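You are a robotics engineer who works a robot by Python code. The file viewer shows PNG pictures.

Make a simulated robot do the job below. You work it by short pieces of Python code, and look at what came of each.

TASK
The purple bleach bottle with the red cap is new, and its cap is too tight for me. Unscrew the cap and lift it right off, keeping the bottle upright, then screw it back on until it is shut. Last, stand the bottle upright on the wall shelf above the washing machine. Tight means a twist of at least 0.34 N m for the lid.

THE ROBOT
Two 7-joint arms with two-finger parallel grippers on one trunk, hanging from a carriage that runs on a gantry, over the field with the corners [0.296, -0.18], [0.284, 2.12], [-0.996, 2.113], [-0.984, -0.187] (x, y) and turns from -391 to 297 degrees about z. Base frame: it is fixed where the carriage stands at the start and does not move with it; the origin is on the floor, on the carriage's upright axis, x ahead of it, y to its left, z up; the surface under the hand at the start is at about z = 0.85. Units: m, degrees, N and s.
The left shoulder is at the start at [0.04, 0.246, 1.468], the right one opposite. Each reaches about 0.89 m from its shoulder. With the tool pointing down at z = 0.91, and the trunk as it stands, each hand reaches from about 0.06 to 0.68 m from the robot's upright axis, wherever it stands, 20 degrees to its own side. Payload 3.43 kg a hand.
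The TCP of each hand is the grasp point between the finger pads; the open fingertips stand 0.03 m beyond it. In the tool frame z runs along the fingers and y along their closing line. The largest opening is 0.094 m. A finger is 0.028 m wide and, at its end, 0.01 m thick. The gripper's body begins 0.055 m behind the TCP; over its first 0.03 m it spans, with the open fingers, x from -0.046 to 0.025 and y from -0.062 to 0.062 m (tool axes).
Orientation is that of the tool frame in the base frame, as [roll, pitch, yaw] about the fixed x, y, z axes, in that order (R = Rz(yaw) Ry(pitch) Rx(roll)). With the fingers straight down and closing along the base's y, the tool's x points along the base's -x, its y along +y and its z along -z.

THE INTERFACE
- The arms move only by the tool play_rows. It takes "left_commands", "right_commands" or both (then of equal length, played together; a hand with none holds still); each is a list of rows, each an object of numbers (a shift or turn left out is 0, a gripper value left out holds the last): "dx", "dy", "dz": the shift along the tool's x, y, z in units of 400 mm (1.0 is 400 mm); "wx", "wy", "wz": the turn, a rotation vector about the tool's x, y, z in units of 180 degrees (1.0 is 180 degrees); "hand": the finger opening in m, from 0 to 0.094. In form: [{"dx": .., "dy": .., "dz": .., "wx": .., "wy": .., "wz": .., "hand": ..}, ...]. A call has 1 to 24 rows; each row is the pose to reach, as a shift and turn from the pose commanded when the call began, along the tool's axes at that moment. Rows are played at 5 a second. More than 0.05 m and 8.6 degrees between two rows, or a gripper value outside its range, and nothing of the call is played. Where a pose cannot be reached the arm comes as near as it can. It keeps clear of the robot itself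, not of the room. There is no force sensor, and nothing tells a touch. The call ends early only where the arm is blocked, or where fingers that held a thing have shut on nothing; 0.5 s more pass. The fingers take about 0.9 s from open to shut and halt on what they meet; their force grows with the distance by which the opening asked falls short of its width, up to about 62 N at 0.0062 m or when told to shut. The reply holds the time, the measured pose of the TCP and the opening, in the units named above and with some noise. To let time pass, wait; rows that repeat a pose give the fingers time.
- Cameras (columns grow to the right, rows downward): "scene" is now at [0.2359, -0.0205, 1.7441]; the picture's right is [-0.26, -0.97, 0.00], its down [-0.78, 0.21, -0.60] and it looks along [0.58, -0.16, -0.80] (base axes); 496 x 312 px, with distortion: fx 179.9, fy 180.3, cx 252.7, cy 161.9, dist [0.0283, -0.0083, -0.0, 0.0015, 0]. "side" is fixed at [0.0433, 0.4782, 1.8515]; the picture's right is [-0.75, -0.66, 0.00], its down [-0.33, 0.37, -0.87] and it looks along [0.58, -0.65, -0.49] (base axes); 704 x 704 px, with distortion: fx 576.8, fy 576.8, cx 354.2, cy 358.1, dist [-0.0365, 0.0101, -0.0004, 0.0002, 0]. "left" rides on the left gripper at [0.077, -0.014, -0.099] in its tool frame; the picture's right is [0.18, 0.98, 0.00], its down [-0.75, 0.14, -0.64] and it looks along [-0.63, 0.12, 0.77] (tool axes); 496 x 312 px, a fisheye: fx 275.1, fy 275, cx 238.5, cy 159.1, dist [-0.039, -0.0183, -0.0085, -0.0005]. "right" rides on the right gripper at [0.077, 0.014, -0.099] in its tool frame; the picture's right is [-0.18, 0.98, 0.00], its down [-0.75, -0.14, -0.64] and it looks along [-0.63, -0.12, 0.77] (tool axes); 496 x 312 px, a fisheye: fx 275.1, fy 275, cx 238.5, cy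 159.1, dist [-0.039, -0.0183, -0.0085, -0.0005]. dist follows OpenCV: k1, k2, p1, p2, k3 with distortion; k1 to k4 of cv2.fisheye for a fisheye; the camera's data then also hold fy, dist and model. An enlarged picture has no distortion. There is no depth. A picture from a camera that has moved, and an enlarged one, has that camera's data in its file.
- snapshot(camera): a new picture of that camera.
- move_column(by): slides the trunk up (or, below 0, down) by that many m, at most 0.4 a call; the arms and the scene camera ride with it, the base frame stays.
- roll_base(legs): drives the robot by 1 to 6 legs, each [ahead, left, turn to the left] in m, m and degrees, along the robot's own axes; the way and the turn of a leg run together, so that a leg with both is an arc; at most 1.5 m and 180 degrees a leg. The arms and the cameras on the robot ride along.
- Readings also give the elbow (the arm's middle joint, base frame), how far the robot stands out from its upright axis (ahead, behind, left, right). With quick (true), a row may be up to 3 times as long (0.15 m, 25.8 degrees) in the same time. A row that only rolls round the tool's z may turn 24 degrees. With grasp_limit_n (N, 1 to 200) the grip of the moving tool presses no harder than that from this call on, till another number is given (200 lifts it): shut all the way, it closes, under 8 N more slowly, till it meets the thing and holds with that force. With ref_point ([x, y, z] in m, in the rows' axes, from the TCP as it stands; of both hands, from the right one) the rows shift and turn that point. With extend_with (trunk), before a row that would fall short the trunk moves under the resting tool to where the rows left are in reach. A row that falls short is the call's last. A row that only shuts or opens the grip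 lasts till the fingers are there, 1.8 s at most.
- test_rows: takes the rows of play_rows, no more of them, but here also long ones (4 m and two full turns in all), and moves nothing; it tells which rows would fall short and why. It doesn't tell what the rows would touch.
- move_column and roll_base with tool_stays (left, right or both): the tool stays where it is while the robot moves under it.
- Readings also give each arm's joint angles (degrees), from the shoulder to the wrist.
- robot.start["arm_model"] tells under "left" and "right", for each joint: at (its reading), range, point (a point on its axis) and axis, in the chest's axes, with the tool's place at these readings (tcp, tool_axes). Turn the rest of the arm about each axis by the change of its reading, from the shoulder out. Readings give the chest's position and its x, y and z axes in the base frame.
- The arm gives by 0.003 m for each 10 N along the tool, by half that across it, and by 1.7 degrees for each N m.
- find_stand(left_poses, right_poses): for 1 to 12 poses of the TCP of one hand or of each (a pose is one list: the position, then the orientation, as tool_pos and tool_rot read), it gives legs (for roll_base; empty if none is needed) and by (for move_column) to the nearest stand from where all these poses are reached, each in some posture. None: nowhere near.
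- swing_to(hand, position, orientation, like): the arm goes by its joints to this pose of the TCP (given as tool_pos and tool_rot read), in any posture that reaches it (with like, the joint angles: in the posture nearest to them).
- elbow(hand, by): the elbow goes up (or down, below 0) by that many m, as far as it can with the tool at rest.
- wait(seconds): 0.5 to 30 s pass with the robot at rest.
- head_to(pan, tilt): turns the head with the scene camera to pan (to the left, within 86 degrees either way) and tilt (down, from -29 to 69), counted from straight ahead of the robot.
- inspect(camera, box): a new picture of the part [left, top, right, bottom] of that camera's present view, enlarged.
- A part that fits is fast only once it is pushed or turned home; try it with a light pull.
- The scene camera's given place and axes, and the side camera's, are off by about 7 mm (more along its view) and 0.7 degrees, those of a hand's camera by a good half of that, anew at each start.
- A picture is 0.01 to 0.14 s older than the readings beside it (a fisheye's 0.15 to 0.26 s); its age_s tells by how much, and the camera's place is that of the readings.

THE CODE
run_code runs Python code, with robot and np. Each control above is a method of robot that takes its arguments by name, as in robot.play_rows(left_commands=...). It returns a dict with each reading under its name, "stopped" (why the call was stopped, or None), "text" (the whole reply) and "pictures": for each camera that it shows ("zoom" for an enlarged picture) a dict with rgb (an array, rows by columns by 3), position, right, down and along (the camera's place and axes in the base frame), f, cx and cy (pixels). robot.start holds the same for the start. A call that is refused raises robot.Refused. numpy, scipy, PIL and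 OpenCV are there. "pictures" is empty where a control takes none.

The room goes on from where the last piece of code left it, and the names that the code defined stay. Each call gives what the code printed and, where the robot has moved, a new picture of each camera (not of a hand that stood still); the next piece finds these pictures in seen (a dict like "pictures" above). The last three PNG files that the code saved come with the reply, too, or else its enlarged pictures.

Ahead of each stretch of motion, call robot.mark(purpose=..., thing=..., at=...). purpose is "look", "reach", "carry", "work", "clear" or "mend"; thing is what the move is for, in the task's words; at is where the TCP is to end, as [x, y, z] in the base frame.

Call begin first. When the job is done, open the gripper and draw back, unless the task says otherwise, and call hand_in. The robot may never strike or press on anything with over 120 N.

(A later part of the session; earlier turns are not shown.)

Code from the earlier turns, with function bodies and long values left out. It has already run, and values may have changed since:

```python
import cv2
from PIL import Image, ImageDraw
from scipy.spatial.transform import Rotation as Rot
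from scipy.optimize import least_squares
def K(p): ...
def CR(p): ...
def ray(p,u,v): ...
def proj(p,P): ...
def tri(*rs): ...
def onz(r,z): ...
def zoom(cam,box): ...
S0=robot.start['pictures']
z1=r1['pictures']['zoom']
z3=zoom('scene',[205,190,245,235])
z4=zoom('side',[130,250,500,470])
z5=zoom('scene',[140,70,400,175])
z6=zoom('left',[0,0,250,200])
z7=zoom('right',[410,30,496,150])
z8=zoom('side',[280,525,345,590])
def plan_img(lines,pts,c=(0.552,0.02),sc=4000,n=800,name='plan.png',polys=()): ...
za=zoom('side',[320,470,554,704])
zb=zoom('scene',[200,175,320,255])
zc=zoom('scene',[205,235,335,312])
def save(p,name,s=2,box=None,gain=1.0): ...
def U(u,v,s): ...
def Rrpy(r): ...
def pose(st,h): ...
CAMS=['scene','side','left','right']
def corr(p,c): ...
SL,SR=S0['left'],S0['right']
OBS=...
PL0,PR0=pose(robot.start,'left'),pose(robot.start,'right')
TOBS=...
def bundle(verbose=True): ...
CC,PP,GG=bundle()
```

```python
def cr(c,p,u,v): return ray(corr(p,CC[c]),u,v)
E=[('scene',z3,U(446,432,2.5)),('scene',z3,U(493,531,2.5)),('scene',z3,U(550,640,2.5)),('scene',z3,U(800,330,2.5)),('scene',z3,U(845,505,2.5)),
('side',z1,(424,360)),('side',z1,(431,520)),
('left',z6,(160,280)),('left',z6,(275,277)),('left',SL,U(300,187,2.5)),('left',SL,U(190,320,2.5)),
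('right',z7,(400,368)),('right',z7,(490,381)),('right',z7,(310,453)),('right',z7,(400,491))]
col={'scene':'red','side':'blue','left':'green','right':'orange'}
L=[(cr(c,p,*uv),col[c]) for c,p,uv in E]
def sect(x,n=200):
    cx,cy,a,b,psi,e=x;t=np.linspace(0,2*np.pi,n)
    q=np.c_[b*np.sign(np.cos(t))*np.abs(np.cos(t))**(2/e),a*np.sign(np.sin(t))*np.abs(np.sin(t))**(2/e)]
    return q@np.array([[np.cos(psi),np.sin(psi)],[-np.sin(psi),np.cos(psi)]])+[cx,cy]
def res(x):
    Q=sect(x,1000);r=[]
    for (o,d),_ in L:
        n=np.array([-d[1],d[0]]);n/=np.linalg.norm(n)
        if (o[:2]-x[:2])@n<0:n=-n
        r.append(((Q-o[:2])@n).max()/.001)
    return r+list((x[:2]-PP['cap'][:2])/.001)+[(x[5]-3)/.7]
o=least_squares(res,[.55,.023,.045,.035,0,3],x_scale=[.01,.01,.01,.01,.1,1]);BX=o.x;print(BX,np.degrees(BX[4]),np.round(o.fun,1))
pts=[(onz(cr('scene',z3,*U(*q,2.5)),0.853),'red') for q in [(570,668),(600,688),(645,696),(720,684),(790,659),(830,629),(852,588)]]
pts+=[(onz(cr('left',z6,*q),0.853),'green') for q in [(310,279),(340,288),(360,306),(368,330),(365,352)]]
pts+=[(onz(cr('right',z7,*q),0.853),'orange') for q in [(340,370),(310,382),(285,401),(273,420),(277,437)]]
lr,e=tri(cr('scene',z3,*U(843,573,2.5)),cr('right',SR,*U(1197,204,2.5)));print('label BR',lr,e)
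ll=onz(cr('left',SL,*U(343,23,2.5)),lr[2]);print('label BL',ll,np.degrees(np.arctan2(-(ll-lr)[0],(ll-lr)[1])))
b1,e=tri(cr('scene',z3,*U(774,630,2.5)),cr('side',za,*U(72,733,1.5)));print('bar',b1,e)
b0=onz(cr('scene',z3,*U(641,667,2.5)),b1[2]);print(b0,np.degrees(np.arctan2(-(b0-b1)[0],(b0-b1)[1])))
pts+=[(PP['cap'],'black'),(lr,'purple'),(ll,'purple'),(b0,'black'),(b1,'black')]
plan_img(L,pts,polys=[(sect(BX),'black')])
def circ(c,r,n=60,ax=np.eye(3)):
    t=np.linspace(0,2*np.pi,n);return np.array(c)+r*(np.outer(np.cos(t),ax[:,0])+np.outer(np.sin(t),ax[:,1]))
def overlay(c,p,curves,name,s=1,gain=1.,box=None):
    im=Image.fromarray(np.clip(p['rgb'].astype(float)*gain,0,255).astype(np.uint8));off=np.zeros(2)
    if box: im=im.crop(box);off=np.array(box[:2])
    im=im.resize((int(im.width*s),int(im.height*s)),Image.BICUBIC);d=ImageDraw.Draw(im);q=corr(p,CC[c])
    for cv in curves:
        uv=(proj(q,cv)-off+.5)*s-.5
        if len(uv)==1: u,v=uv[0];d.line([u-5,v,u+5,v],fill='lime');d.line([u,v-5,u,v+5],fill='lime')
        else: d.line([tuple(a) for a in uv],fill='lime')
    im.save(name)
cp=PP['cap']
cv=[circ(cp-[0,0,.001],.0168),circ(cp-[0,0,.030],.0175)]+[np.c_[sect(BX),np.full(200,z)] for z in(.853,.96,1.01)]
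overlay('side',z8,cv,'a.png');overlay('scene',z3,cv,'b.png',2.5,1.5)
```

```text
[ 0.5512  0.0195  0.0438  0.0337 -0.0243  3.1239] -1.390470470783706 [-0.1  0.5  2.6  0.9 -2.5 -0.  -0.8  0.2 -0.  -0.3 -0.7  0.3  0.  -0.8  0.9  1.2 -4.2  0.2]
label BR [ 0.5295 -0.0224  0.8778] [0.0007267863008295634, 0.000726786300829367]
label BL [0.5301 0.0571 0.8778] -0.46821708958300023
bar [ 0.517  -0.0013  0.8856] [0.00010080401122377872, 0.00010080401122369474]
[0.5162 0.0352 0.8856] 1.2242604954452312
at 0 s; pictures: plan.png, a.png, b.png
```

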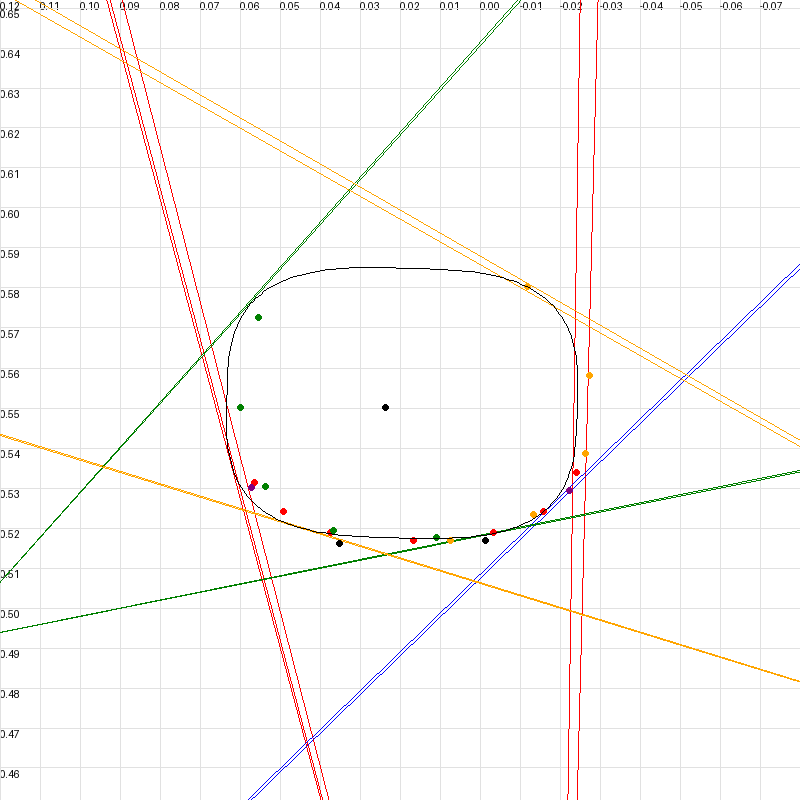

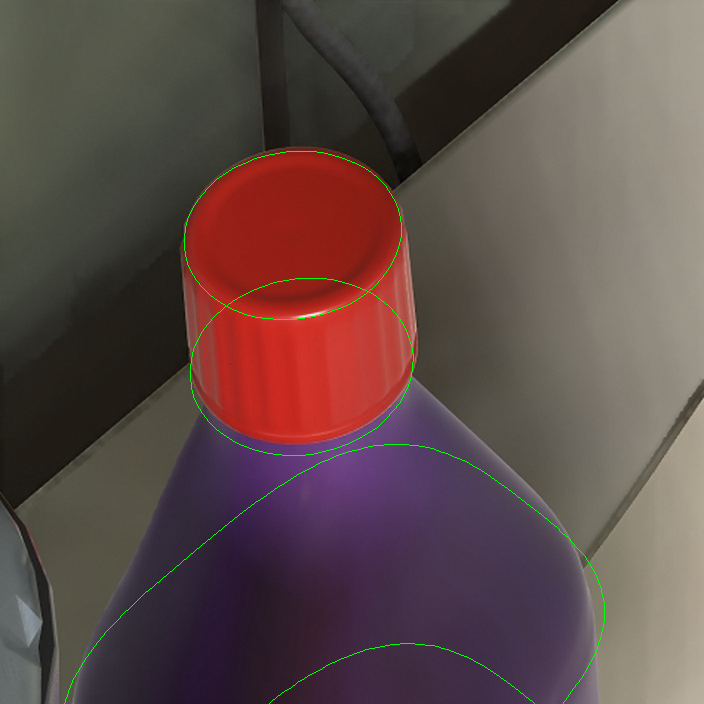

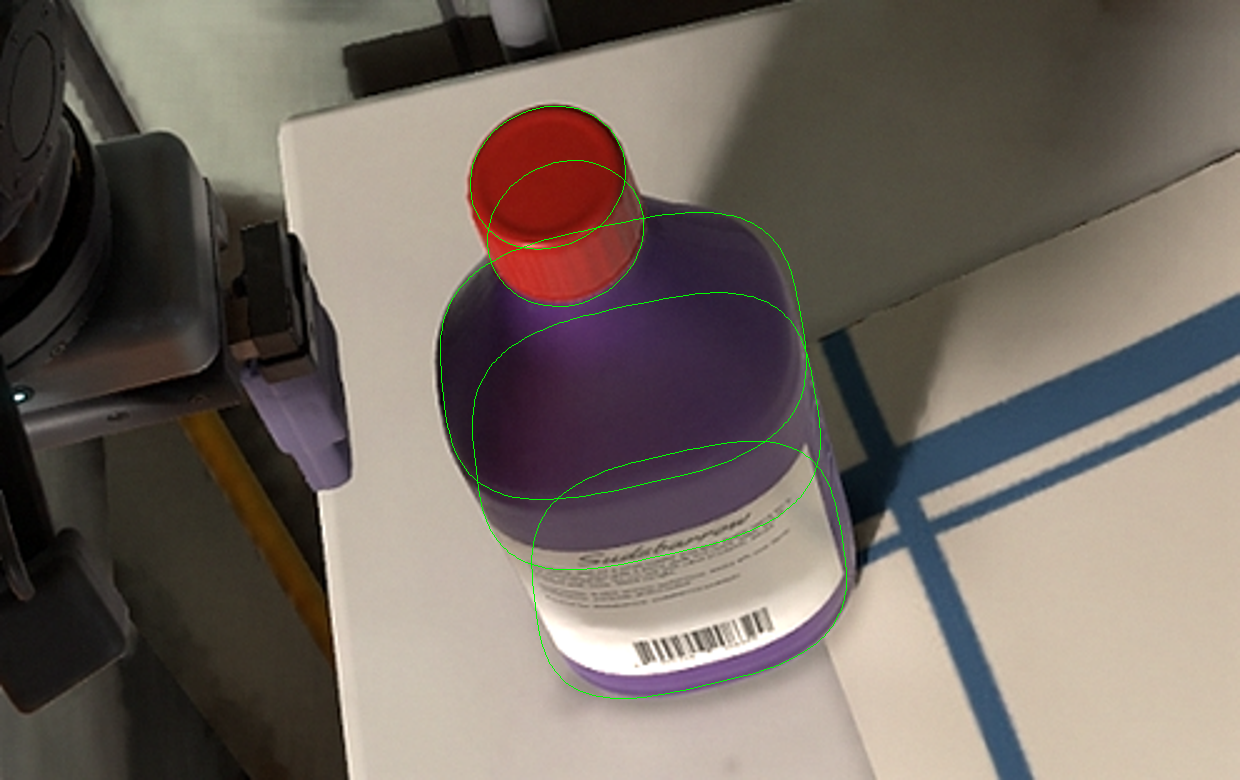

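```python
def res(x):
    Q=sect([0,0,*x[2:6]],1000);r=[]
    Rb=Rot.from_rotvec([x[6],x[7],0]).as_matrix();t=np.array([x[0],x[1],.848])
    for (o,d),_ in L:
        o=Rb.T@(o-t);d=Rb.T@d
        n=np.array([-d[1],d[0]]);n/=np.linalg.norm(n)
        if o[:2]@n<0:n=-n
        r.append(((Q-o[:2])@n).max()/.001)
    return r+list((Rb.T@(PP['cap']-t))[:2]/.001)+[(x[5]-3)/.7,x[4]/.02]
o=least_squares(res,[.55,.023,.045,.035,0,3,0,0],x_scale=[.01,.01,.01,.01,.1,1,.1,.1]);print(o.x,np.degrees(o.x[[4,6,7]]),np.round(o.fun,1))
BT=o.x
# wall seams should be vertical: check
for c,p,a,b in [('side',S0['side'],(33,0),(84,390)),('side',S0['side'],(274,0),(290,310)),('scene',z5,(222,0),(220,100)),('scene',z5,(140,0),(158,110))]:
    n=np.cross(cr(c,p,*a)[1],cr(c,p,*b)[1]);n/=np.linalg.norm(n);print(c,np.degrees(np.arcsin(n[2])))
AM=robot.start['arm_model']
def fk(h,q,chest=np.array([0,0,1.468]),Rc=np.eye(3),all=False):
    m=AM[h];R=np.eye(3);t=np.zeros(3);pts=[]
    for i in range(7):
        p=np.array(m['point'][i]);a=np.array(m['axis'][i]);a=a/np.linalg.norm(a)
        pts.append(chest+Rc@(R@p+t))
        Ri=cv2.Rodrigues(a*np.radians(q[i]-m['at'][i]))[0]
        t=R@(p-Ri@p)+t;R=R@Ri
    P=chest+Rc@(R@np.array(m['tcp'])+t);RR=Rc@R@np.array(m['tool_axes']).T
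    return (P,RR,np.array(pts)) if all else (P,RR)
def rv(R): return Rot.from_matrix(R).as_rotvec()
def ik(h,P,R,q0,chest=np.array([0,0,1.468]),Rc=np.eye(3),w=2e-5):
    rg=np.array(AM[h]['range'])
    def f(q):
        p,r=fk(h,q,chest,Rc);return np.r_[p-P,rv(r@R.T)*.2,(q-q0)*w]
    o=least_squares(f,np.clip(q0,rg[:,0]+.1,rg[:,1]-.1),bounds=(rg[:,0],rg[:,1]),x_scale=50)
    return o.x,np.linalg.norm(o.fun[:6])
def Rz(a): return Rot.from_euler('z',a,degrees=True).as_matrix()
def Rside(az,pitch=0):
    z=np.array([np.cos(np.radians(pitch)),0,-np.sin(np.radians(pitch))]);y=np.array([0,-1.,0]);x=np.cross(y,z)
    return Rz(az)@np.c_[x,y,z]
def Rdown(a): return Rz(a)@np.diag([-1.,1,-1])
qL=np.array(robot.start['left_joint angles']);qR=np.array(robot.start['right_joint angles'])
for ch,hd in [((0,0,1.468),0),((.08,0,1.468),0),((.12,0,1.468),0),((.16,0,1.468),0),((.12,.05,1.468),0),((.1,0.05,1.468),-15),((.05,0.1,1.468),-25),((0,0,1.35),0)]:
    ch=np.array(ch);Rc=Rz(hd);print(ch,hd)
    for n,h,P,R,q0 in [('grasp','left',(.55,.02,.96),Rside(-90),np.array([30,10,0,40,40,-40,60.])),('work','left',(.45,.04,.98),Rside(-70),np.array([30,10,0,40,40,-40,60.])),('cap','right',(.45,.04,1.135),Rdown(0),qR),('capup','right',(.45,.04,1.195),Rdown(0),qR),('shelf','left',(.65,.0,1.52),Rside(-40),np.array([60,10,0,60,20,-40,30.]))]:
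        q,e=ik(h,np.array(P),R,q0,ch,Rc);print('  ',n,np.round(q),round(e,4),fk(h,q,ch,Rc,True)[2][3])
```

```text
[ 0.5516  0.017   0.0436  0.0337 -0.0087  3.1471 -0.0234 -0.0049] [-0.4965 -1.3383 -0.2813] [ 1.3  0.3  0.3 -0.2 -0.5 -0.4  0.2  0.2 -0.1 -1.3 -0.6 -0.3 -0.   0.3  1.  -0.2  0.5  0.2 -0.4]
side 6.18480598661574
side 0.6809160038670656
scene 0.38214712019874264
scene -0.7394128418468465
[0.    0.    1.468] 0
   grasp [ 45.  -8.  90.  10.  -0. -89.  45.] 0.013 [0.2808 0.2288 1.2282]
   work [  9.  -0.  12.  54. -82.   2. 153.] 0.0 [0.1251 0.2502 1.1386]
   cap [  19.  -13.  -33.   96.   -0. -115.   35.] 0.0172 [ 0.1713 -0.1543  1.168 ]
   capup [  20.  -13.  -33.  102.   -0. -115.   35.] 0.0468 [ 0.1758 -0.1513  1.1709]
   shelf [ 37. -23.  -7. 105. -14. -57. 172.] 0.0491 [0.2523 0.1104 1.2394]
[0.08  0.    1.468] 0
   grasp [ 41.  11. -70.  26. -56.  66. 172.] 0.0001 [0.3506 0.2801 1.2201]
   work [ -7.   6.   0.  75. -73.  12. 161.] 0.0 [0.1128 0.2802 1.1295]
   cap [   8.   -7.  -40.  111.   -0. -115.   41.] 0.0302 [ 0.1916 -0.1838  1.1414]
   capup [   9.   -8.  -40.  118.   -0. -115.   41.] 0.0598 [ 0.1951 -0.1808  1.1428]
   shelf [ 49. -23. -19. 116.  84. -99.  94.] 0.0488 [0.3724 0.1044 1.2892]
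[0.12  0.    1.468] 0
   grasp [ 33.  11. -47.  28. -76.  46. 153.] 0.0001 [0.3637 0.2891 1.1988]
   work [-13.   9.  -4.  82. -68.  16. 163.] 0.0 [0.1142 0.2984 1.1349]
   cap [   4.   -4.  -44.  118.   -0. -115.   45.] 0.0337 [ 0.2055 -0.2009  1.1339]
   capup [   4.   -4.  -44.  124.   -0. -115.   45.] 0.0635 [ 0.2083 -0.1981  1.1347]
   shelf [ 44. -23. -24. 124.  84. -96.  97.] 0.0333 [0.3948 0.1022 1.2682]
[0.16  0.    1.468] 0
   grasp [ 20.  11. -22.  40. -84.  23. 150.] 0.0 [0.3425 0.2968 1.1632]
   work [-19.  13.  -8.  88. -63.  20. 164.] 0.0 [0.12   0.317  1.1449]
   cap [   0.   -1.  -49.  123.   -0. -115.   49.] 0.0358 [ 0.2229 -0.2194  1.1297]
   capup [   1.   -1.  -49.  130.   -0. -115.   49.] 0.0656 [ 0.2249 -0.2171  1.13  ]
   shelf [ 39. -23. -29. 131.  84. -93.  98.] 0.0185 [0.4153 0.1    1.2488]
[0.12  0.05  1.468] 0
   grasp [ 33.   5. -44.  25. -74.  41. 153.] 0.0001 [0.366  0.3072 1.1974]
   work [-13.   4.  -6.  81. -66.  12. 161.] 0.0 [0.1148 0.3159 1.1313]
   cap [  -0.    0.  -39.  124.   -0. -115.   39.] 0.036 [ 0.1821 -0.1777  1.1291]
   capup [   0.   -0.  -39.  131.   -0. -115.   39.] 0.0659 [ 0.1844 -0.1758  1.1293]
   shelf [ 26. -23. -25. 124.  -2. -67. 172.] 0.0264 [0.3179 0.1519 1.2034]
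[0.1   0.05  1.468] -15
   grasp [ 17.  11.  -2.  40. -84.  17. 149.] 0.0 [0.3414 0.3043 1.1586]
   work [-21.   8.   1.  88. -57.  19. 165.] 0.0 [0.1239 0.3464 1.1441]
   cap [   8.   -9.  -47.  110.   -0. -115.   32.] 0.029 [ 0.1616 -0.1428  1.1437]
   capup [   9.  -10.  -47.  116.   -0. -115.   32.] 0.0587 [ 0.1656 -0.1403  1.1453]
   shelf [ 42. -23. -15. 129.  84. -88.  91.] 0.0174 [0.3887 0.0825 1.2605]
[0.05  0.1   1.468] -25
   grasp [ 21.  11.   9.  30. -84.  13. 144.] 0.0 [0.3544 0.3076 1.1699]
   work [-19.   3.   7.  87. -54.  18. 165.] 0.0 [0.1248 0.3607 1.1386]
   cap [  16.  -16.  -44.   96.   -0. -115.   21.] 0.0168 [ 0.1329 -0.0818  1.1686]
   capup [  17.  -17.  -43.  102.   -0. -115.   21.] 0.0465 [ 0.1379 -0.0799  1.1716]
   shelf [ 31. -23.   6. 127. -16. -70. 172.] 0.0085 [0.3073 0.1091 1.2166]
[0.   0.   1.35] 0
   grasp [  54.  -16.   65.   24.   77. -115.  -14.] 0.0001 [0.3171 0.178  1.1647]
   work [   5.  -23.   -6.  112.   84. -115.   37.] 0.1305 [0.0969 0.1109 1.043 ]
   cap [  22.  -15.  -32.  107.   -0. -115.   35.] 0.074 [ 0.1844 -0.1453  1.059 ]
   capup [  25.  -16.  -31.  110.   -0. -115.   35.] 0.1007 [ 0.1981 -0.1357  1.0698]
   shelf [  75.  -23.   -7.   90.   84. -104.   93.] 0.0689 [0.3479 0.1105 1.2993]
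at 0 s; pictures: none, as the robot has not moved
```

```python
def zero_model(h):
    m=AM[h];R=np.eye(3);t=np.zeros(3);P=[];A=[]
    for i in range(7):
        p=np.array(m['point'][i]);a=np.array(m['axis'][i]);a=a/np.linalg.norm(a)
        P.append(R@p+t);A.append(R@a)
        Ri=cv2.Rodrigues(a*np.radians(-m['at'][i]))[0];t=R@(p-Ri@p)+t;R=R@Ri
    return np.array(P),np.array(A),R@np.array(m['tcp'])+t,R@np.array(m['tool_axes']).T
ZM={h:zero_model(h) for h in('left','right')}
for h in ZM:
    print(h);[print(np.round(a,4)) for a in ZM[h]]
```

```text
left
[[ 0.04    0.1732  0.    ]
 [ 0.04    0.2462  0.    ]
 [ 0.04    0.2462 -0.1016]
 [ 0.0713  0.2462 -0.3388]
 [ 0.04    0.2462 -0.6218]
 [ 0.04    0.2463 -0.7   ]
 [ 0.04    0.2463 -0.755 ]]
[[ 0.     -1.      0.    ]
 [ 1.      0.     -0.0001]
 [ 0.     -0.      1.    ]
 [-0.     -1.     -0.    ]
 [ 1.     -0.0001 -0.    ]
 [-0.0001 -1.     -0.    ]
 [-0.     -0.      1.    ]]
[ 0.0401  0.2463 -0.89  ]
[[-1.  0.  0.]
 [ 0.  1.  0.]
 [-0.  0. -1.]]
right
[[ 0.04   -0.1732  0.    ]
 [ 0.04   -0.2462  0.    ]
 [ 0.04   -0.2462 -0.1017]
 [ 0.0712 -0.2462 -0.3387]
 [ 0.0399 -0.2462 -0.6218]
 [ 0.0399 -0.2462 -0.6999]
 [ 0.0398 -0.2462 -0.7549]]
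[[ 0.     -1.      0.    ]
 [-1.      0.      0.    ]
 [-0.     -0.0001 -1.    ]
 [-0.     -1.      0.0001]
 [-1.      0.0001  0.0001]
 [ 0.     -1.     -0.    ]
 [-0.      0.0001 -1.    ]]
[ 0.0398 -0.2462 -0.8899]
[[-1.      0.0001 -0.    ]
 [ 0.0001  1.      0.0001]
 [ 0.      0.0001 -1.    ]]
at 0 s; pictures: none, as the robot has not moved
```

```python
def RX(a):
    c,s=np.cos(a),np.sin(a);o=np.ones_like(a);z=0*a;return np.stack([o,z,z,z,c,-s,z,s,c],-1).reshape(a.shape+(3,3))
def RY(a):
    c,s=np.cos(a),np.sin(a);o=np.ones_like(a);z=0*a;return np.stack([c,z,s,z,o,z,-s,z,c],-1).reshape(a.shape+(3,3))
def RZ(a):
    c,s=np.cos(a),np.sin(a);o=np.ones_like(a);z=0*a;return np.stack([c,-s,z,s,c,z,z,z,o],-1).reshape(a.shape+(3,3))
wrap=lambda a:(a+np.pi)%(2*np.pi)-np.pi
RG=np.array(AM['left']['range'])
def allik(h,P,R,ch=(0,0,1.468),hd=0,free7=False):
    sg=1 if h=='left' else -1
    Rc=Rz(hd);P=Rc.T@(np.array(P)-ch);R=Rc.T@R@np.diag([-1.,1,-1])
    S=np.array([.04,.2462*sg,0]);W=P+R@[0,0,.19];s7=R.T@(S-W);D=np.linalg.norm(s7)
    a5=np.radians(np.arange(-84,84.1,1.5))
    u=np.array([-.03125,.3388]);c=np.stack([np.full_like(a5,.03125),.283+.0782*np.cos(a5)],-1)
    k=(D*D-(.0782*np.sin(a5))**2-u@u-(c*c).sum(1))/2/np.linalg.norm(u)/np.linalg.norm(c,axis=1)
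    ok=np.abs(k)<=1;a5=a5[ok];c=c[ok];k=k[ok]
    if not len(a5): return np.zeros((0,7)),np.zeros(0)
    a4=np.arctan2(c[:,0],c[:,1])-np.arctan2(u[0],u[1])+np.arccos(k)
    s4=RY(a4)@np.array([-.03125,0,.3388])+[.03125,0,.283]
    s5=(RX(-a5)@s4[...,None])[...,0]+[0,0,.0782]
    rr=np.hypot(s5[:,0],s5[:,2]);ok=rr>=abs(s7[2]);a4,a5,s5,rr=a4[ok],a5[ok],s5[ok],rr[ok];out=[]
    for sn in(1,-1):
        a6=wrap(sn*np.arccos(s7[2]/rr)-np.arctan2(s5[:,0],s5[:,2]))
        s6=(RY(a6)@s5[...,None])[...,0]
        a7=wrap(np.arctan2(s6[:,1],s6[:,0])-np.arctan2(s7[1],s7[0]))
        R3=R@RZ(-a7)@RY(a6)@RX(-a5)@RY(a4)
        a2=np.arcsin(np.clip(-R3[:,1,2],-1,1));a1=-np.arctan2(R3[:,0,2],R3[:,2,2]);a3=np.arctan2(R3[:,1,0],R3[:,1,1])
        for b1,b2,b3 in((a1,a2,a3),(wrap(a1+np.pi),wrap(np.pi-a2),wrap(a3+np.pi))):
            out.append(np.degrees(np.c_[b1,b2*sg,b3*sg,a4,a5*sg,a6,a7*sg]))
    Q=np.vstack(out);M=np.minimum(Q-RG[:,0],RG[:,1]-Q);m=(M[:,:6] if free7 else M).min(1)
    return Q[m>0],m[m>0]
def best(*a,**k):
    Q,m=allik(*a,**k)
    return (m.max(),Q[m.argmax()]) if len(m) else (-1,None)
print(best('left',*PL0),best('right',*PR0))
m,q=best('right',(.5,-.2,1.1),Rdown(20));print(fk('right',q))
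# right hand down: margin map at two heights
for z in(1.115,1.165):
    print('z',z,'cols y',np.arange(.15,-.26,-.05))
    for x in np.arange(.65,.29,-.05):
        print('%.2f'%x,[int(best('right',(x,y,z),Rdown(0),free7=True)[0]) for y in np.arange(.15,-.26,-.05)])
for az in(-90,-60,-30):
    print('left az',az)
    for x in np.arange(.7,.34,-.05):
        print('%.2f'%x,[int(best('left',(x,y,.97),Rside(az))[0]) for y in np.arange(.15,-.26,-.05)])
for az in(-60,-30,0):
    print('shelf az',az, np.arange(.35,-.26,-.05))
    for x in np.arange(.8,.44,-.05):
        print('%.2f'%x,[int(best('left',(x,y,1.53),Rside(az))[0]) for y in np.arange(.35,-.26,-.05)])
```

```text
(np.float64(25.5), array([  82.7572,   14.5003, -119.7477,   62.9072,  -58.5   ,    7.3535,  142.456 ])) (np.float64(26.999999999999993), array([  83.6617,   43.1374, -118.5448,   84.4341,  -57.    ,   -1.5938,  132.0176]))
(array([ 0.5   , -0.2   ,  1.0999]), array([[-0.9397, -0.3419, -0.0002],
       [-0.3419,  0.9397, -0.0001],
       [ 0.0002, -0.    , -1.    ]]))
z 1.115 cols y [ 0.15  0.1   0.05 -0.   -0.05 -0.1  -0.15 -0.2  -0.25]
0.65 [-1, -1, 1, 8, 13, 17, 18, 19, 19]
0.60 [-1, -1, 4, 13, 21, 21, 21, 21, 21]
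0.55 [-1, 1, 13, 20, 22, 22, 22, 22, 21]
0.50 [-1, 10, 17, 24, 24, 24, 22, 22, 21]
0.45 [4, 13, 19, 25, 24, 24, 22, 22, 21]
0.40 [7, 14, 21, 25, 24, 24, 22, 21, 20]
0.35 [7, 14, 20, 25, 25, 21, 18, 16, 16]
0.30 [6, 13, 19, 24, 18, 13, 10, 8, 7]
z 1.165 cols y [ 0.15  0.1   0.05 -0.   -0.05 -0.1  -0.15 -0.2  -0.25]
0.65 [-1, -1, 2, 7, 12, 16, 17, 18, 17]
0.60 [-1, -1, 4, 14, 20, 20, 20, 19, 19]
0.55 [-1, 3, 13, 21, 22, 22, 21, 21, 19]
0.50 [-1, 10, 18, 24, 24, 22, 22, 21, 19]
0.45 [5, 13, 20, 25, 24, 23, 22, 21, 19]
0.40 [7, 15, 21, 26, 25, 24, 22, 21, 18]
0.35 [7, 15, 21, 27, 22, 18, 14, 12, 12]
0.30 [6, 13, 20, 20, 14, 9, 6, 3, 2]
left az -90
0.70 [-1, -1, -1, -1, -1, -1, -1, -1, -1]
0.65 [-1, -1, -1, -1, -1, -1, -1, -1, -1]
0.60 [-1, -1, -1, -1, -1, -1, -1, -1, -1]
0.55 [-1, -1, -1, -1, -1, -1, -1, -1, -1]
0.50 [34, 37, 38, 37, 32, 23, -1, -1, -1]
0.45 [43, 47, 46, 45, 40, 34, 26, 15, -1]
0.40 [44, 43, 42, 42, 42, 39, 33, 24, 14]
0.35 [40, 39, 38, 38, 38, 39, 36, 29, 21]
left az -60
0.70 [-1, -1, -1, -1, -1, -1, -1, -1, -1]
0.65 [-1, -1, -1, -1, -1, -1, -1, -1, -1]
0.60 [34, 36, 35, 32, 25, -1, -1, -1, -1]
0.55 [49, 50, 46, 41, 35, 28, 18, -1, -1]
0.50 [51, 50, 49, 47, 41, 34, 26, 17, 2]
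0.45 [48, 46, 46, 45, 44, 38, 31, 23, 13]
0.40 [44, 43, 42, 41, 40, 40, 34, 27, 17]
0.35 [40, 39, 38, 37, 37, 36, 35, 29, 20]
left az -30
0.70 [11, -1, -1, -1, -1, -1, -1, -1, -1]
0.65 [40, 36, 29, 22, 12, -1, -1, -1, -1]
0.60 [46, 44, 38, 31, 23, 12, -1, -1, -1]
0.55 [43, 42, 40, 37, 29, 20, 9, -1, -1]
0.50 [40, 38, 36, 35, 33, 25, 15, 3, -1]
0.45 [36, 34, 32, 31, 30, 28, 19, 8, -1]
0.40 [33, 30, 28, 26, 25, 25, 22, 12, -1]
0.35 [30, 26, 25, 23, 22, 21, 21, 14, 2]
shelf az -60 [ 0.35  0.3   0.25  0.2   0.15  0.1   0.05  0.   -0.05 -0.1  -0.15 -0.2  -0.25]
0.80 [-1, 10, 31, 38, 42, 44, 44, 38, 31, 23, -1, -1, -1]
0.75 [41, 50, 56, 60, 63, 59, 54, 49, 43, 36, 28, 19, 3]
0.70 [60, 67, 69, 65, 63, 62, 62, 56, 50, 43, 36, 28, 19]
0.65 [65, 61, 56, 53, 51, 50, 50, 52, 53, 48, 41, 33, 25]
0.60 [55, 50, 46, 42, 40, 39, 40, 41, 43, 46, 45, 37, 29]
0.55 [45, 40, 36, 33, 30, 29, 29, 31, 33, 36, 40, 40, 31]
0.50 [37, 31, 27, 23, 21, 19, 20, 21, 24, 28, 32, 37, 33]
0.45 [29, 23, 18, 14, 11, 10, 10, 12, 15, 19, 24, 29, 33]
shelf az -30 [ 0.35  0.3   0.25  0.2   0.15  0.1   0.05  0.   -0.05 -0.1  -0.15 -0.2  -0.25]
0.80 [60, 65, 68, 64, 60, 55, 49, 43, 36, 28, 19, 4, -1]
0.75 [66, 62, 59, 58, 57, 57, 56, 49, 42, 35, 27, 18, 7]
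0.70 [54, 51, 48, 46, 46, 46, 47, 50, 47, 40, 31, 23, 14]
0.65 [44, 40, 37, 36, 35, 36, 37, 39, 43, 43, 35, 27, 18]
0.60 [35, 31, 28, 26, 25, 26, 27, 29, 33, 38, 37, 28, 20]
0.55 [26, 22, 18, 16, 16, 16, 18, 20, 24, 30, 36, 29, 20]
0.50 [18, 13, 9, 7, 6, 7, 9, 12, 16, 23, 30, 27, 20]
0.45 [10, 4, 0, -1, -1, -1, 0, 5, 10, 17, 24, 24, 17]
shelf az 0 [ 0.35  0.3   0.25  0.2   0.15  0.1   0.05  0.   -0.05 -0.1  -0.15 -0.2  -0.25]
0.80 [66, 64, 56, 59, 53, 47, 40, 33, 24, 15, 1, -1, -1]
0.75 [53, 51, 50, 50, 52, 53, 46, 38, 30, 22, 12, -1, -1]
0.70 [42, 39, 38, 39, 41, 44, 48, 42, 34, 26, 17, 7, -1]
0.65 [32, 29, 28, 29, 31, 35, 39, 37, 35, 28, 20, 11, 0]
0.60 [23, 20, 18, 19, 22, 26, 30, 27, 25, 24, 21, 12, 3]
0.55 [14, 12, 10, 11, 13, 17, 20, 19, 17, 16, 17, 13, 4]
0.50 [5, 2, 1, 2, 4, 8, 12, 11, 9, 8, 9, 10, 4]
0.45 [-1, -1, -1, -1, -1, 0, 4, 3, 3, 0, 1, 3, 2]
at 0 s; pictures: none, as the robot has not moved
```

```python
def show(h,P,R,ch=(0,0,1.468),hd=0,free7=False,step=6):
    Q,m=allik(h,P,R,ch,hd,free7)
    for q,mm in list(zip(Q,m))[::step]:
        pts=fk(h,q,np.array(ch),Rz(hd),True)[2];print('  ',np.round(q),int(mm),'elb',np.round(pts[3],2),'w5',np.round(pts[4],2))
ch=(0.07,0,1.468)
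print('R start');show('right',*PR0)
print('R cap');show('right',(.46,-.03,1.135),Rdown(0),ch,free7=True,step=4)
print('L start');show('left',*PL0)
print('L grasp');show('left',(.551,.02,.96),Rside(-90),ch)
print('L shelf');show('left',(.655,-.05,1.52),Rside(-70),ch)
print('L preshelf');show('left',(.46,-.05,1.54),Rside(-70),ch)
# walls
print('machine edges',[onz(cr('side',za,*U(*q,1.5)),.847) for q in[(570,128),(1050,388),(5,318),(240,113)]],[onz(cr('scene',zc,*U(*q,2)),.847) for q in[(500,620),(860,495),(100,600)]])
print('tap', tri(cr('side',z4,186,660),cr('scene',z5,140,245)))
```

```text
0.36  1.17]
   [  23.   -7.   34.   81.  -72. -109.   41.] 5 elb [ 0.19 -0.22  1.17] w5 [ 0.44 -0.37  1.16]
   [  25.   -8.   39.   78.  -81. -112.   46.] 2 elb [ 0.21 -0.22  1.17] w5 [ 0.45 -0.37  1.16]
R cap
   [ 127.  -10. -147.  113.  -21.   15. -157.] 0 elb [ 0.39 -0.17  1.65] w5 [ 0.44 -0.04  1.4 ]
   [ 125.   -7. -143.  113.  -27.   14. -160.] 3 elb [ 0.4  -0.19  1.64] w5 [ 0.44 -0.04  1.4 ]
   [ 122.   -3. -140.  113.  -33.   13. -162.] 7 elb [ 0.41 -0.21  1.62] w5 [ 0.44 -0.04  1.4 ]
   [ 119.    0. -136.  112.  -39.   12. -165.] 11 elb [ 0.42 -0.23  1.61] w5 [ 0.44 -0.03  1.4 ]
   [ 115.    3. -131.  112.  -45.   10. -167.] 15 elb [ 0.43 -0.24  1.59] w5 [ 0.45 -0.03  1.4 ]
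   [ 111.    6. -127.  111.  -51.    8. -169.] 20 elb [ 0.43 -0.26  1.57] w5 [ 0.45 -0.03  1.4 ]
   [ 107.    9. -122.  110.  -57.    6. -172.] 24 elb [ 0.44 -0.27  1.55] w5 [ 0.45 -0.03  1.4 ]
   [ 103.   11. -117.  110.  -63.    4. -174.] 21 elb [ 0.44 -0.29  1.53] w5 [ 0.45 -0.03  1.4 ]
   [  98.   13. -111.  109.  -69.    1. -176.] 15 elb [ 0.44 -0.3   1.5 ] w5 [ 0.46 -0.03  1.4 ]
   [  93.   15. -106.  108.  -75.   -2. -178.] 9 elb [ 0.45 -0.3   1.48] w5 [ 0.46 -0.03  1.4 ]
   [  88.   16.  -99.  107.  -81.   -5. -179.] 3 elb [ 0.44 -0.31  1.45] w5 [ 0.47 -0.03  1.4 ]
L start
   [ 58.  15. -62.  52. -82. -35. 116.] 1 elb [0.33 0.31 1.3 ] w5 [0.58 0.19 1.25]
   [ 70.  17. -90.  57. -74. -12. 127.] 10 elb [0.35 0.32 1.35] w5 [0.58 0.16 1.27]
   [  78.   16. -110.   61.  -64.    1.  137.] 19 elb [0.36 0.31 1.39] w5 [0.56 0.15 1.27]
   [  85.   14. -124.   64.  -56.   10.  145.] 22 elb [0.37 0.3  1.42] w5 [0.55 0.14 1.27]
   [  90.   10. -136.   67.  -46.   16.  153.] 11 elb [0.38 0.29 1.44] w5 [0.55 0.14 1.27]
   [  93.    7. -146.   69.  -38.   21.  161.] 1 elb [0.38 0.27 1.46] w5 [0.54 0.14 1.26]
   [ 35.  -3.   2.  56. -75. -94.  75.] 9 elb [0.26 0.23 1.21] w5 [0.54 0.23 1.18]
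   [ 33.  -5.   3.  60. -66. -96.  66.] 18 elb [0.25 0.22 1.2 ] w5 [0.53 0.22 1.18]
   [ 31.  -5.   3.  63. -57. -97.  57.] 17 elb [0.24 0.22 1.19] w5 [0.52 0.22 1.18]
   [ 29.  -5.   2.  66. -48. -97.  49.] 17 elb [0.23 0.22 1.19] w5 [0.51 0.21 1.18]
   [ 27.  -5.  -0.  68. -39. -97.  41.] 17 elb [0.22 0.21 1.18] w5 [0.51 0.2  1.18]
   [ 26.  -5.  -2.  70. -30. -97.  34.] 17 elb [0.22 0.21 1.18] w5 [0.5  0.19 1.18]
   [ 25.  -5.  -4.  71. -21. -97.  27.] 17 elb [0.21 0.21 1.18] w5 [0.5  0.19 1.18]
   [ 25.  -5.  -6.  72. -12. -97.  20.] 17 elb [0.21 0.21 1.17] w5 [0.49 0.18 1.18]
   [ 25.  -4.  -9.  72.  -3. -97.  13.] 17 elb [0.21 0.22 1.17] w5 [0.49 0.17 1.18]
   [ 25.  -4. -11.  72.   6. -97.   6.] 17 elb [0.21 0.22 1.17] w5 [0.49 0.16 1.18]
   [ 25.  -4. -13.  72.  15. -97.  -1.] 17 elb [0.21 0.22 1.18] w5 [0.49 0.15 1.18]
   [ 26.  -4. -15.  71.  24. -97.  -8.] 17 elb [0.21 0.21 1.18] w5 [0.49 0.14 1.18]
   [ 27.  -4. -17.  70.  33. -97. -16.] 17 elb [0.22 0.21 1.18] w5 [0.49 0.13 1.18]
   [ 28.  -4. -19.  68.  42. -97. -23.] 17 elb [0.22 0.21 1.18] w5 [0.49 0.12 1.18]
   [ 29.  -5. -20.  65.  51. -97. -31.] 17 elb [0.23 0.21 1.19] w5 [0.5  0.11 1.18]
   [ 31.  -6. -21.  62.  60. -97. -39.] 17 elb [0.24 0.2  1.2 ] w5 [0.5  0.1  1.18]
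   [ 33.  -7. -21.  59.  69. -96. -48.] 15 elb [0.25 0.19 1.2 ] w5 [0.51 0.09 1.18]
   [ 35. -10. -18.  54.  78. -93. -58.] 6 elb [0.26 0.18 1.21] w5 [0.52 0.08 1.19]
L grasp
   [  41.   15.  -75.   34.  -38.   66. -171.] 1 elb [0.33 0.3  1.22] w5 [0.54 0.24 1.03]
   [  40.   17.  -78.   38.  -29.   66. -163.] 9 elb [0.33 0.31 1.22] w5 [0.53 0.24 1.03]
   [  40.   18.  -82.   41.  -20.   66. -155.] 16 elb [0.33 0.32 1.22] w5 [0.52 0.24 1.02]
   [  40.   19.  -85.   43.  -10.   66. -148.] 24 elb [0.33 0.33 1.22] w5 [0.51 0.24 1.02]
   [  41.   19.  -89.   43.   -2.   66. -140.] 31 elb [0.33 0.33 1.22] w5 [0.51 0.24 1.01]
   [  41.   19.  -93.   43.    7.   66. -133.] 39 elb [0.33 0.33 1.22] w5 [0.5  0.24 1.01]
   [  42.   18.  -97.   42.   16.   66. -125.] 39 elb [0.33 0.32 1.22] w5 [0.49 0.24 1.  ]
   [  42.   17. -101.   39.   26.   66. -118.] 37 elb [0.33 0.32 1.22] w5 [0.49 0.24 0.99]
   [  42.   15. -104.   36.   34.   66. -110.] 33 elb [0.33 0.31 1.21] w5 [0.48 0.24 0.98]
   [  41.   13. -106.   30.   44.   67. -102.] 28 elb [0.32 0.29 1.21] w5 [0.48 0.24 0.97]
   [  38.    7. -104.   18.   53.   72.  -93.] 16 elb [0.31 0.26 1.2 ] w5 [0.48 0.23 0.96]
   [  39.  -18.  101.   29.  -45. -105.   80.] 4 elb [0.31 0.17 1.21] w5 [0.48 0.19 0.97]
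   [  40.  -21.  100.   35.  -36. -107.   71.] 1 elb [0.32 0.15 1.21] w5 [0.48 0.19 0.98]
   [  41.  -23.   81.   38.   29. -107.   17.] 0 elb [0.33 0.14 1.23] w5 [0.53 0.19 1.03]
   [  42.  -21.   79.   34.   38. -106.    9.] 2 elb [0.33 0.15 1.23] w5 [0.54 0.19 1.03]
   [  43.  -17.   79.   27.   46. -104.    1.] 5 elb [0.34 0.17 1.23] w5 [0.55 0.19 1.04]
L shelf
   [  53.  -12.    6.   90.  -82.  -27. -131.] 1 elb [0.39 0.18 1.29] w5 [0.59 0.2  1.5 ]
   [  53.   -2.   -5.   92.  -74.  -19. -127.] 10 elb [0.4  0.23 1.29] w5 [0.58 0.2  1.5 ]
   [  55.    6.  -15.   94.  -64.  -12. -122.] 19 elb [0.4  0.28 1.3 ] w5 [0.58 0.21 1.51]
   [  58.   14.  -24.   96.  -56.   -6. -117.] 28 elb [0.41 0.32 1.31] w5 [0.57 0.2  1.52]
   [  62.   21.  -34.   97.  -46.   -1. -111.] 37 elb [0.41 0.35 1.34] w5 [0.57 0.2  1.52]
   [  67.   27.  -44.   98.  -38.    2. -106.] 45 elb [0.4  0.38 1.37] w5 [0.56 0.2  1.52]
   [  73.   32.  -55.   99.  -29.    5. -100.] 44 elb [0.4 0.4 1.4] w5 [0.56 0.2  1.52]
   [ 80.  36. -66. 100. -20.   7. -95.] 44 elb [0.4  0.42 1.43] w5 [0.55 0.2  1.52]
   [ 89.  38. -79. 100. -10.   8. -89.] 43 elb [0.4  0.43 1.47] w5 [0.55 0.2  1.52]
   [ 97.  38. -91. 100.  -2.   8. -84.] 43 elb [0.39 0.43 1.5 ] w5 [0.55 0.2  1.52]
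   [ 106.   38. -103.  100.    7.    8.  -78.] 43 elb [0.39 0.43 1.54] w5 [0.55 0.2  1.52]
   [ 114.   35. -115.  100.   16.    7.  -73.] 31 elb [0.38 0.42 1.57] w5 [0.55 0.2  1.52]
   [ 121.   31. -127.   99.   26.    6.  -67.] 20 elb [0.38 0.4  1.61] w5 [0.56 0.2  1.52]
   [ 127.   27. -137.   99.   34.    3.  -62.] 9 elb [0.37 0.38 1.64] w5 [0.56 0.2  1.52]
   [-65. 145.  63. 100.  18.   7. -72.] 1 elb [0.38 0.42 1.58] w5 [0.56 0.2  1.52]
L preshelf
   [ 47.   1. -10. 134. -82. -26. -89.] 1 elb [0.38 0.25 1.26] w5 [0.4  0.21 1.54]
   [ 49.   9. -15. 135. -74. -24. -88.] 9 elb [0.38 0.29 1.27] w5 [0.4  0.21 1.54]
   [ 52.  17. -21. 135. -64. -22. -87.] 8 elb [0.38 0.33 1.29] w5 [0.4  0.21 1.54]
   [ 55.  25. -27. 136. -56. -20. -85.] 8 elb [0.38 0.37 1.31] w5 [0.4  0.21 1.54]
   [ 60.  32. -35. 136. -46. -19. -83.] 8 elb [0.38 0.41 1.34] w5 [0.39 0.21 1.54]
   [ 67.  38. -44. 136. -38. -18. -81.] 7 elb [0.38 0.44 1.38] w5 [0.39 0.21 1.54]
   [ 75.  44. -55. 136. -29. -17. -79.] 7 elb [0.37 0.46 1.42] w5 [0.39 0.21 1.54]
   [ 86.  48. -67. 137. -20. -16. -77.] 7 elb [0.36 0.48 1.46] w5 [0.39 0.21 1.54]
   [ 98.  50. -82. 137. -10. -16. -75.] 7 elb [0.35 0.49 1.51] w5 [0.39 0.21 1.55]
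   [111.  50. -97. 137.  -2. -16. -73.] 7 elb [0.34 0.49 1.55] w5 [0.39 0.21 1.55]
   [ 124.   48. -111.  137.    7.  -16.  -71.] 7 elb [0.32 0.48 1.6 ] w5 [0.39 0.21 1.55]
   [ 135.   44. -124.  137.   16.  -16.  -68.] 7 elb [0.31 0.46 1.64] w5 [0.39 0.21 1.55]
   [ 143.   39. -135.  137.   26.  -17.  -66.] 7 elb [0.29 0.44 1.68] w5 [0.39 0.21 1.55]
   [ 150.   32. -144.  136.   34.  -17.  -64.] 3 elb [0.28 0.41 1.71] w5 [0.39 0.21 1.55]
   [-58. 132.  71. 137.   6. -16. -71.] 7 elb [0.32 0.48 1.59] w5 [0.39 0.21 1.55]
   [-47. 135.  58. 137.  15. -16. -69.] 7 elb [0.31 0.47 1.63] w5 [0.39 0.21 1.55]
   [-38. 140.  47. 137.  24. -17. -67.] 6 elb [0.3  0.45 1.67] w5 [0.39 0.21 1.55]
   [-31. 146.  37. 136.  33. -17. -65.] 0 elb [0.28 0.42 1.71] w5 [0.39 0.21 1.55]
machine edges [array([ 0.5766, -0.4771,  0.847 ]), array([ 0.2946, -0.4768,  0.847 ]), array([ 0.7209, -0.1705,  0.847 ]), array([ 0.7249, -0.3659,  0.847 ])] [array([ 0.1746, -0.0754,  0.847 ]), array([ 0.1761, -0.2726,  0.847 ]), array([0.2317, 0.1171, 0.847 ])]
tap (array([0.7489, 0.0406, 1.0495]), [0.0015682380045827355, 0.0015682380045827838])
at 0 s; pictures: none, as the robot has not moved
```

```python
FL=np.diag([-1.,-1,1])
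def RL(az,pitch=0): return Rside(az,pitch)@FL   # camera below
def rdownmargin(P,ch,hd):
    Q,m=allik('right',P,Rdown(0),ch,hd,True)
    k=(Q[:,5]<-80)&(np.abs(Q[:,4])<50)
    return (m[k].max(),Q[k][m[k].argmax()]) if k.any() else (-1,None)
for z in(1.12,1.15,1.18):
    print('z',z,'cols y',np.arange(.1,-.26,-.05))
    for x in np.arange(.7,.44,-.025):
        print('%.3f'%x,[int(rdownmargin((x,y,z),(0,0,1.468),0)[0]) for y in np.arange(.1,-.26,-.05)])
out=[]
for hd in range(0,-61,-10):
  for bx in np.arange(-.2,.15,.025):
    for by in np.arange(-.05,.5,.025):
        ch=(bx,by,1.468)
        mg=best('left',(.551,.02,.982),RL(-90),ch,hd)[0]
        if mg<12: continue
        for W in[(.48,.02),(.48,-.05),(.48,-.12),(.48,-.2)]:
            mr=rdownmargin((*W,1.18),ch,hd)[0]
            if mr>0: out.append((round(mr,1),round(mg),hd,round(bx,3),round(by,3),W))
for hd in range(0,-61,-10):
    for W in[(.48,.02),(.48,-.05),(.48,-.12),(.48,-.2)]:
        o=sorted([a for a in out if a[2]==hd and a[5]==W],reverse=True)[:1]
        if o:print([float(v) for v in o[0][:5]],W)
```

```text
z 1.12 cols y [ 0.1   0.05  0.   -0.05 -0.1  -0.15 -0.2  -0.25]
0.700 [-1, -1, -1, -1, 14, 19, 23, 24]
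0.675 [-1, -1, 5, 11, 16, 18, 16, 15]
0.650 [-1, 1, 8, 10, 13, 10, 9, 9]
0.625 [-1, 3, 6, 10, 8, 6, 6, 5]
0.600 [-1, 2, 7, 6, 5, 3, 3, 2]
0.575 [-1, 4, 6, 3, 2, 1, 0, 0]
0.550 [0, 6, 3, 1, 0, -1, -1, -1]
0.525 [2, 3, 1, -1, -1, -1, -1, -1]
0.500 [4, 1, -1, -1, -1, -1, -1, -1]
0.475 [2, -1, -1, -1, -1, -1, -1, -1]
0.450 [0, -1, -1, -1, -1, -1, -1, -1]
z 1.15 cols y [ 0.1   0.05  0.   -0.05 -0.1  -0.15 -0.2  -0.25]
0.700 [-1, -1, -1, 8, 15, 19, 22, 22]
0.675 [-1, -1, 6, 11, 14, 12, 10, 9]
0.650 [-1, 2, 7, 9, 8, 6, 5, 5]
0.625 [-1, 2, 6, 6, 4, 2, 2, 1]
0.600 [-1, 2, 5, 3, 1, -1, -1, -1]
0.575 [-1, 4, 2, 0, -1, -1, -1, -1]
0.550 [0, 2, -1, -1, -1, -1, -1, -1]
0.525 [2, -1, -1, -1, -1, -1, -1, -1]
0.500 [0, -1, -1, -1, -1, -1, -1, -1]
0.475 [-1, -1, -1, -1, -1, -1, -1, -1]
0.450 [-1, -1, -1, -1, -1, -1, -1, -1]
z 1.18 cols y [ 0.1   0.05  0.   -0.05 -0.1  -0.15 -0.2  -0.25]
0.700 [-1, -1, -1, 9, 15, 19, 16, 15]
0.675 [-1, -1, 6, 10, 10, 7, 6, 5]
0.650 [-1, 2, 5, 6, 4, 2, 1, 1]
0.625 [-1, 1, 5, 2, 0, -1, -1, -1]
0.600 [-1, 2, 1, -1, -1, -1, -1, -1]
0.575 [-1, 1, -1, -1, -1, -1, -1, -1]
0.550 [1, -1, -1, -1, -1, -1, -1, -1]
0.525 [-1, -1, -1, -1, -1, -1, -1, -1]
0.500 [-1, -1, -1, -1, -1, -1, -1, -1]
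0.475 [-1, -1, -1, -1, -1, -1, -1, -1]
0.450 [-1, -1, -1, -1, -1, -1, -1, -1]
[0.1, 29.0, -20.0, -0.05, 0.1] (0.48, 0.02)
[0.1, 35.0, -20.0, -0.05, 0.025] (0.48, -0.05)
[2.0, 18.0, -20.0, -0.075, 0.0] (0.48, -0.12)
[1.6, 15.0, -20.0, -0.075, -0.05] (0.48, -0.2)
[2.6, 22.0, -30.0, -0.05, 0.25] (0.48, 0.02)
[3.5, 22.0, -30.0, -0.05, 0.25] (0.48, -0.05)
[5.4, 22.0, -30.0, -0.05, 0.25] (0.48, -0.12)
[12.5, 22.0, -30.0, -0.05, 0.25] (0.48, -0.2)
[4.8, 16.0, -40.0, -0.0, 0.4] (0.48, 0.02)
[7.9, 16.0, -40.0, -0.0, 0.4] (0.48, -0.05)
[17.5, 14.0, -40.0, 0.025, 0.425] (0.48, -0.12)
[21.4, 25.0, -40.0, 0.075, 0.45] (0.48, -0.2)
[4.4, 36.0, -50.0, 0.075, 0.475] (0.48, 0.02)
[8.0, 36.0, -50.0, 0.075, 0.475] (0.48, -0.05)
[14.5, 37.0, -50.0, 0.1, 0.475] (0.48, -0.12)
[17.2, 46.0, -50.0, 0.125, 0.425] (0.48, -0.2)
[1.8, 49.0, -60.0, 0.125, 0.475] (0.48, 0.02)
[1.9, 57.0, -60.0, 0.125, 0.4] (0.48, -0.05)
[4.0, 55.0, -60.0, 0.125, 0.425] (0.48, -0.12)
[4.1, 60.0, -60.0, 0.125, 0.35] (0.48, -0.2)
at 0 s; pictures: none, as the robot has not moved
```

```python
for hd in(-15,-20,-25):
  for A in[(-.02,.04),(-.04,.06),(-.03,.1)]:
    ch=(*A,1.468);mg,q=best('left',(.551,.02,.982),RL(-90),ch,hd)
    print('hd',hd,'A',A,'grasp',round(mg),None if q is None else np.round(q),'right stay',round(rdownmargin(PR0[0],ch,hd)[0]))
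    o=[]
    for d in(.1,.12,.14,.16):
        B=np.array(ch)-Rz(hd)@[d,0,0]
        for W in[(x,y) for x in(.45,.465,.48) for y in(.05,0,-.05)]:
            mr=min(rdownmargin((*W,z),B,hd)[0] for z in(1.13,1.2))
            ml=best('left',(*W,.995),RL(-70),B,hd)[0]
            o.append((round(float(min(mr,ml/2.5)),1),round(mr),round(ml),d,W))
    print('    ',sorted(o,reverse=True)[:3])
# hand camera housing, in the right tool's frame
for a,b in[((696,98),(909,333)),((762,75),(966,343)),((679,47),(908,277))]:
    P,e=tri(cr('side',za,*U(*a,1.5)),cr('scene',zb,*U(*b,2)));print(PR0[1].T@(P-PR0[0]),e)
```

```text
hd -15 A (-0.02, 0.04) grasp 39 [ 40.  26. -78.  41.   0.  65.  44.] right stay 21
     [(3.4, 3, 40, 0.14, (0.45, -0.05)), (3.4, 3, 28, 0.16, (0.465, -0.05)), (3.1, 3, 42, 0.12, (0.465, -0.05))]
hd -15 A (-0.04, 0.06) grasp 27 [ 43.  19. -79.  29.   0.  70.  45.] right stay 26
     [(4.8, 5, 23, 0.14, (0.465, -0.05)), (4.7, 5, 16, 0.16, (0.45, -0.05)), (4.2, 4, 38, 0.12, (0.45, -0.05))]
hd -15 A (-0.03, 0.1) grasp 28 [ 42.  16. -79.  30.   0.  66.  45.] right stay 26
     [(6.0, 6, 22, 0.12, (0.48, -0.05)), (4.9, 6, 12, 0.14, (0.465, -0.05)), (4.9, 5, 27, 0.14, (0.45, -0.05))]
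hd -20 A (-0.02, 0.04) grasp 47 [ 35.  34. -72.  49.   0.  62.  43.] right stay 21
     [(1.1, 1, 51, 0.1, (0.45, -0.05)), (0.3, 0, 49, 0.12, (0.45, -0.05)), (0.0, 0, 50, 0.1, (0.465, -0.05))]
hd -20 A (-0.04, 0.06) grasp 38 [ 38.  28. -74.  40.   0.  65.  44.] right stay 24
     [(1.2, 1, 47, 0.1, (0.45, -0.05)), (1.0, 1, 40, 0.14, (0.45, -0.05)), (0.4, 0, 42, 0.12, (0.465, -0.05))]
hd -20 A (-0.03, 0.1) grasp 39 [ 38.  25. -74.  41.   0.  61.  43.] right stay 27
     [(4.3, 4, 39, 0.12, (0.45, -0.05)), (4.3, 4, 32, 0.14, (0.465, -0.05)), (4.3, 4, 28, 0.16, (0.45, -0.05))]
hd -25 A (-0.02, 0.04) grasp 53 [ 28.  40. -66.  55.   0.  60.  42.] right stay 19
     [(-1.0, -1, 66, 0.1, (0.45, 0.05)), (-1.0, -1, 65, 0.1, (0.465, 0.05)), (-1.0, -1, 64, 0.12, (0.45, 0.05))]
hd -25 A (-0.04, 0.06) grasp 46 [ 32.  35. -68.  48.   0.  62.  43.] right stay 19
     [(-1.0, -1, 63, 0.1, (0.45, 0.05)), (-1.0, -1, 62, 0.1, (0.465, 0.05)), (-1.0, -1, 61, 0.12, (0.45, 0.05))]
hd -25 A (-0.03, 0.1) grasp 47 [ 33.  32. -68.  49.   0.  58.  42.] right stay 21
     [(0.9, 1, 47, 0.1, (0.45, -0.05)), (0.8, 1, 41, 0.14, (0.45, -0.05)), (0.3, 0, 43, 0.12, (0.465, -0.05))]
[ 0.0852  0.0287 -0.0983] [0.00265416731807163, 0.0026541673180717662]
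[ 0.1013  0.0088 -0.1081] [0.00019523959591474994, 0.00019523959591462975]
[ 0.0683  0.0235 -0.1149] [0.0005966724233837041, 0.0005966724233837852]
at 0 s; pictures: none, as the robot has not moved
```

```python
ys=np.arange(.05,-.21,-.025);print('y',ys)
for x in np.arange(.71,.62,-.01):
    row=[]
    for y in ys:
        mr=min(rdownmargin((x,y,z),(0,0,1.468),0)[0] for z in(1.13,1.19))
        ml,az=max((best('left',(x,y,.995),RL(az))[0],az) for az in(-70,-55,-40,-25,-10))
        row.append('%2d/%2d(%d)'%(mr,ml,az))
    print('%.2f'%x,' '.join(row))
show('left',(.665,-.06,.995),RL(-40),step=4)
show('right',(.665,-.06,1.13),Rdown(0),free7=True,step=8)
```

```text
y [ 0.05   0.025  0.    -0.025 -0.05  -0.075 -0.1   -0.125 -0.15  -0.175 -0.2  ]
0.71 -1/20(-25) -1/15(-25) -1/-1(-10) -1/-1(-10) -1/-1(-10) -1/-1(-10) 12/-1(-10) 15/-1(-10) 18/-1(-10) 19/-1(-10) 20/-1(-10)
0.70 -1/23(-25) -1/19(-25) -1/14(-25) -1/-1(-10) -1/-1(-10) 11/-1(-10) 14/-1(-10) 17/-1(-10) 17/-1(-10) 15/-1(-10) 14/-1(-10)
0.69 -1/25(-25) -1/21(-25) -1/17(-25)  5/11(-25) 10/-1(-10) 13/-1(-10) 14/-1(-10) 13/-1(-10) 11/-1(-10)  9/-1(-10)  8/-1(-10)
0.68 -1/30(-40) -1/27(-40)  4/23(-40)  8/17(-40) 11/ 9(-25) 11/-1(-10) 11/-1(-10)  8/-1(-10)  7/-1(-10)  6/-1(-10)  5/-1(-10)
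0.67 -1/32(-40)  2/29(-40)  6/25(-40)  8/21(-40)  9/16(-40)  9/ 5(-25)  6/-1(-10)  5/-1(-10)  4/-1(-10)  4/-1(-10)  3/-1(-10)
0.66 -1/35(-40)  4/31(-40)  6/28(-40)  7/24(-40)  7/19(-40)  6/14(-40)  4/-1(-10)  3/-1(-10)  3/-1(-10)  2/-1(-10)  2/-1(-10)
0.65  1/37(-40)  4/34(-40)  4/30(-40)  7/26(-40)  5/22(-40)  4/17(-40)  3/11(-40)  2/-1(-10)  1/-1(-10)  1/-1(-10)  0/-1(-10)
0.64  2/38(-40)  2/35(-40)  5/32(-40)  5/28(-40)  3/24(-40)  2/20(-40)  1/14(-40)  0/ 7(-40)  0/-1(-10) -1/-1(-10) -1/-1(-10)
0.63  0/40(-40)  3/37(-40)  5/34(-40)  3/30(-40)  2/26(-40)  1/22(-40)  0/17(-40) -1/11(-40) -1/-1(-10) -1/-1(-10) -1/-1(-10)
   [ 39. -10. -23.  15. -20.  36.  -5.] 12 elb [0.27 0.17 1.23] w5 [0.47 0.11 1.04]
   [ 37.  -9. -29.  20. -14.  35.   3.] 13 elb [0.26 0.18 1.22] w5 [0.47 0.1  1.04]
   [ 36.  -8. -36.  22.  -7.  35.  10.] 14 elb [0.26 0.18 1.21] w5 [0.46 0.1  1.04]
   [ 36.  -7. -42.  23.  -2.  35.  18.] 15 elb [0.26 0.18 1.21] w5 [0.46 0.09 1.04]
   [ 37.  -7. -48.  23.   4.  35.  25.] 16 elb [0.26 0.18 1.21] w5 [0.46 0.09 1.04]
   [ 38.  -7. -54.  22.  10.  35.  32.] 15 elb [0.26 0.18 1.22] w5 [0.45 0.09 1.03]
   [ 39.  -8. -60.  18.  16.  35.  40.] 14 elb [0.26 0.17 1.22] w5 [0.45 0.08 1.03]
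   [  55.  -23.  143.   23.    2.  -57. -162.] 0 elb [0.29 0.13 1.27] w5 [0.47 0.07 1.06]
   [  56.  -21.  147.   22.    7.  -57. -170.] 0 elb [0.29 0.14 1.27] w5 [0.48 0.08 1.06]
   [ 70. -22.   1.  14.  58. -80. -38.] 0 elb [ 0.35 -0.12  1.39] w5 [ 0.6  -0.01  1.33]
   [ 59. -18. -14.  32.  46. -94. -24.] 5 elb [ 0.33 -0.14  1.33] w5 [ 0.59 -0.03  1.31]
   [ 56. -16. -16.  39.  34. -98. -13.] 7 elb [ 0.32 -0.15  1.31] w5 [ 0.59 -0.04  1.31]
   [ 54. -14. -14.  43.  22. -99.  -2.] 8 elb [ 0.32 -0.15  1.3 ] w5 [ 0.59 -0.06  1.31]
   [ 53. -14. -12.  45.  10. -99.   8.] 9 elb [ 0.32 -0.16  1.29] w5 [ 0.59 -0.07  1.31]
   [ 52. -13. -10.  46.  -2. -99.  18.] 9 elb [ 0.32 -0.16  1.29] w5 [ 0.59 -0.08  1.31]
   [ 53. -13.  -7.  45. -14. -99.  28.] 10 elb [ 0.32 -0.17  1.29] w5 [ 0.6  -0.1   1.31]
   [ 54. -13.  -4.  43. -26. -99.  38.] 10 elb [ 0.33 -0.17  1.3 ] w5 [ 0.6  -0.11  1.31]
   [ 57. -12.  -3.  38. -38. -97.  49.] 11 elb [ 0.33 -0.17  1.31] w5 [ 0.61 -0.12  1.31]
   [ 62. -11.  -3.  30. -50. -93.  60.] 12 elb [ 0.35 -0.18  1.34] w5 [ 0.63 -0.13  1.32]
at 0 s; pictures: none, as the robot has not moved
```

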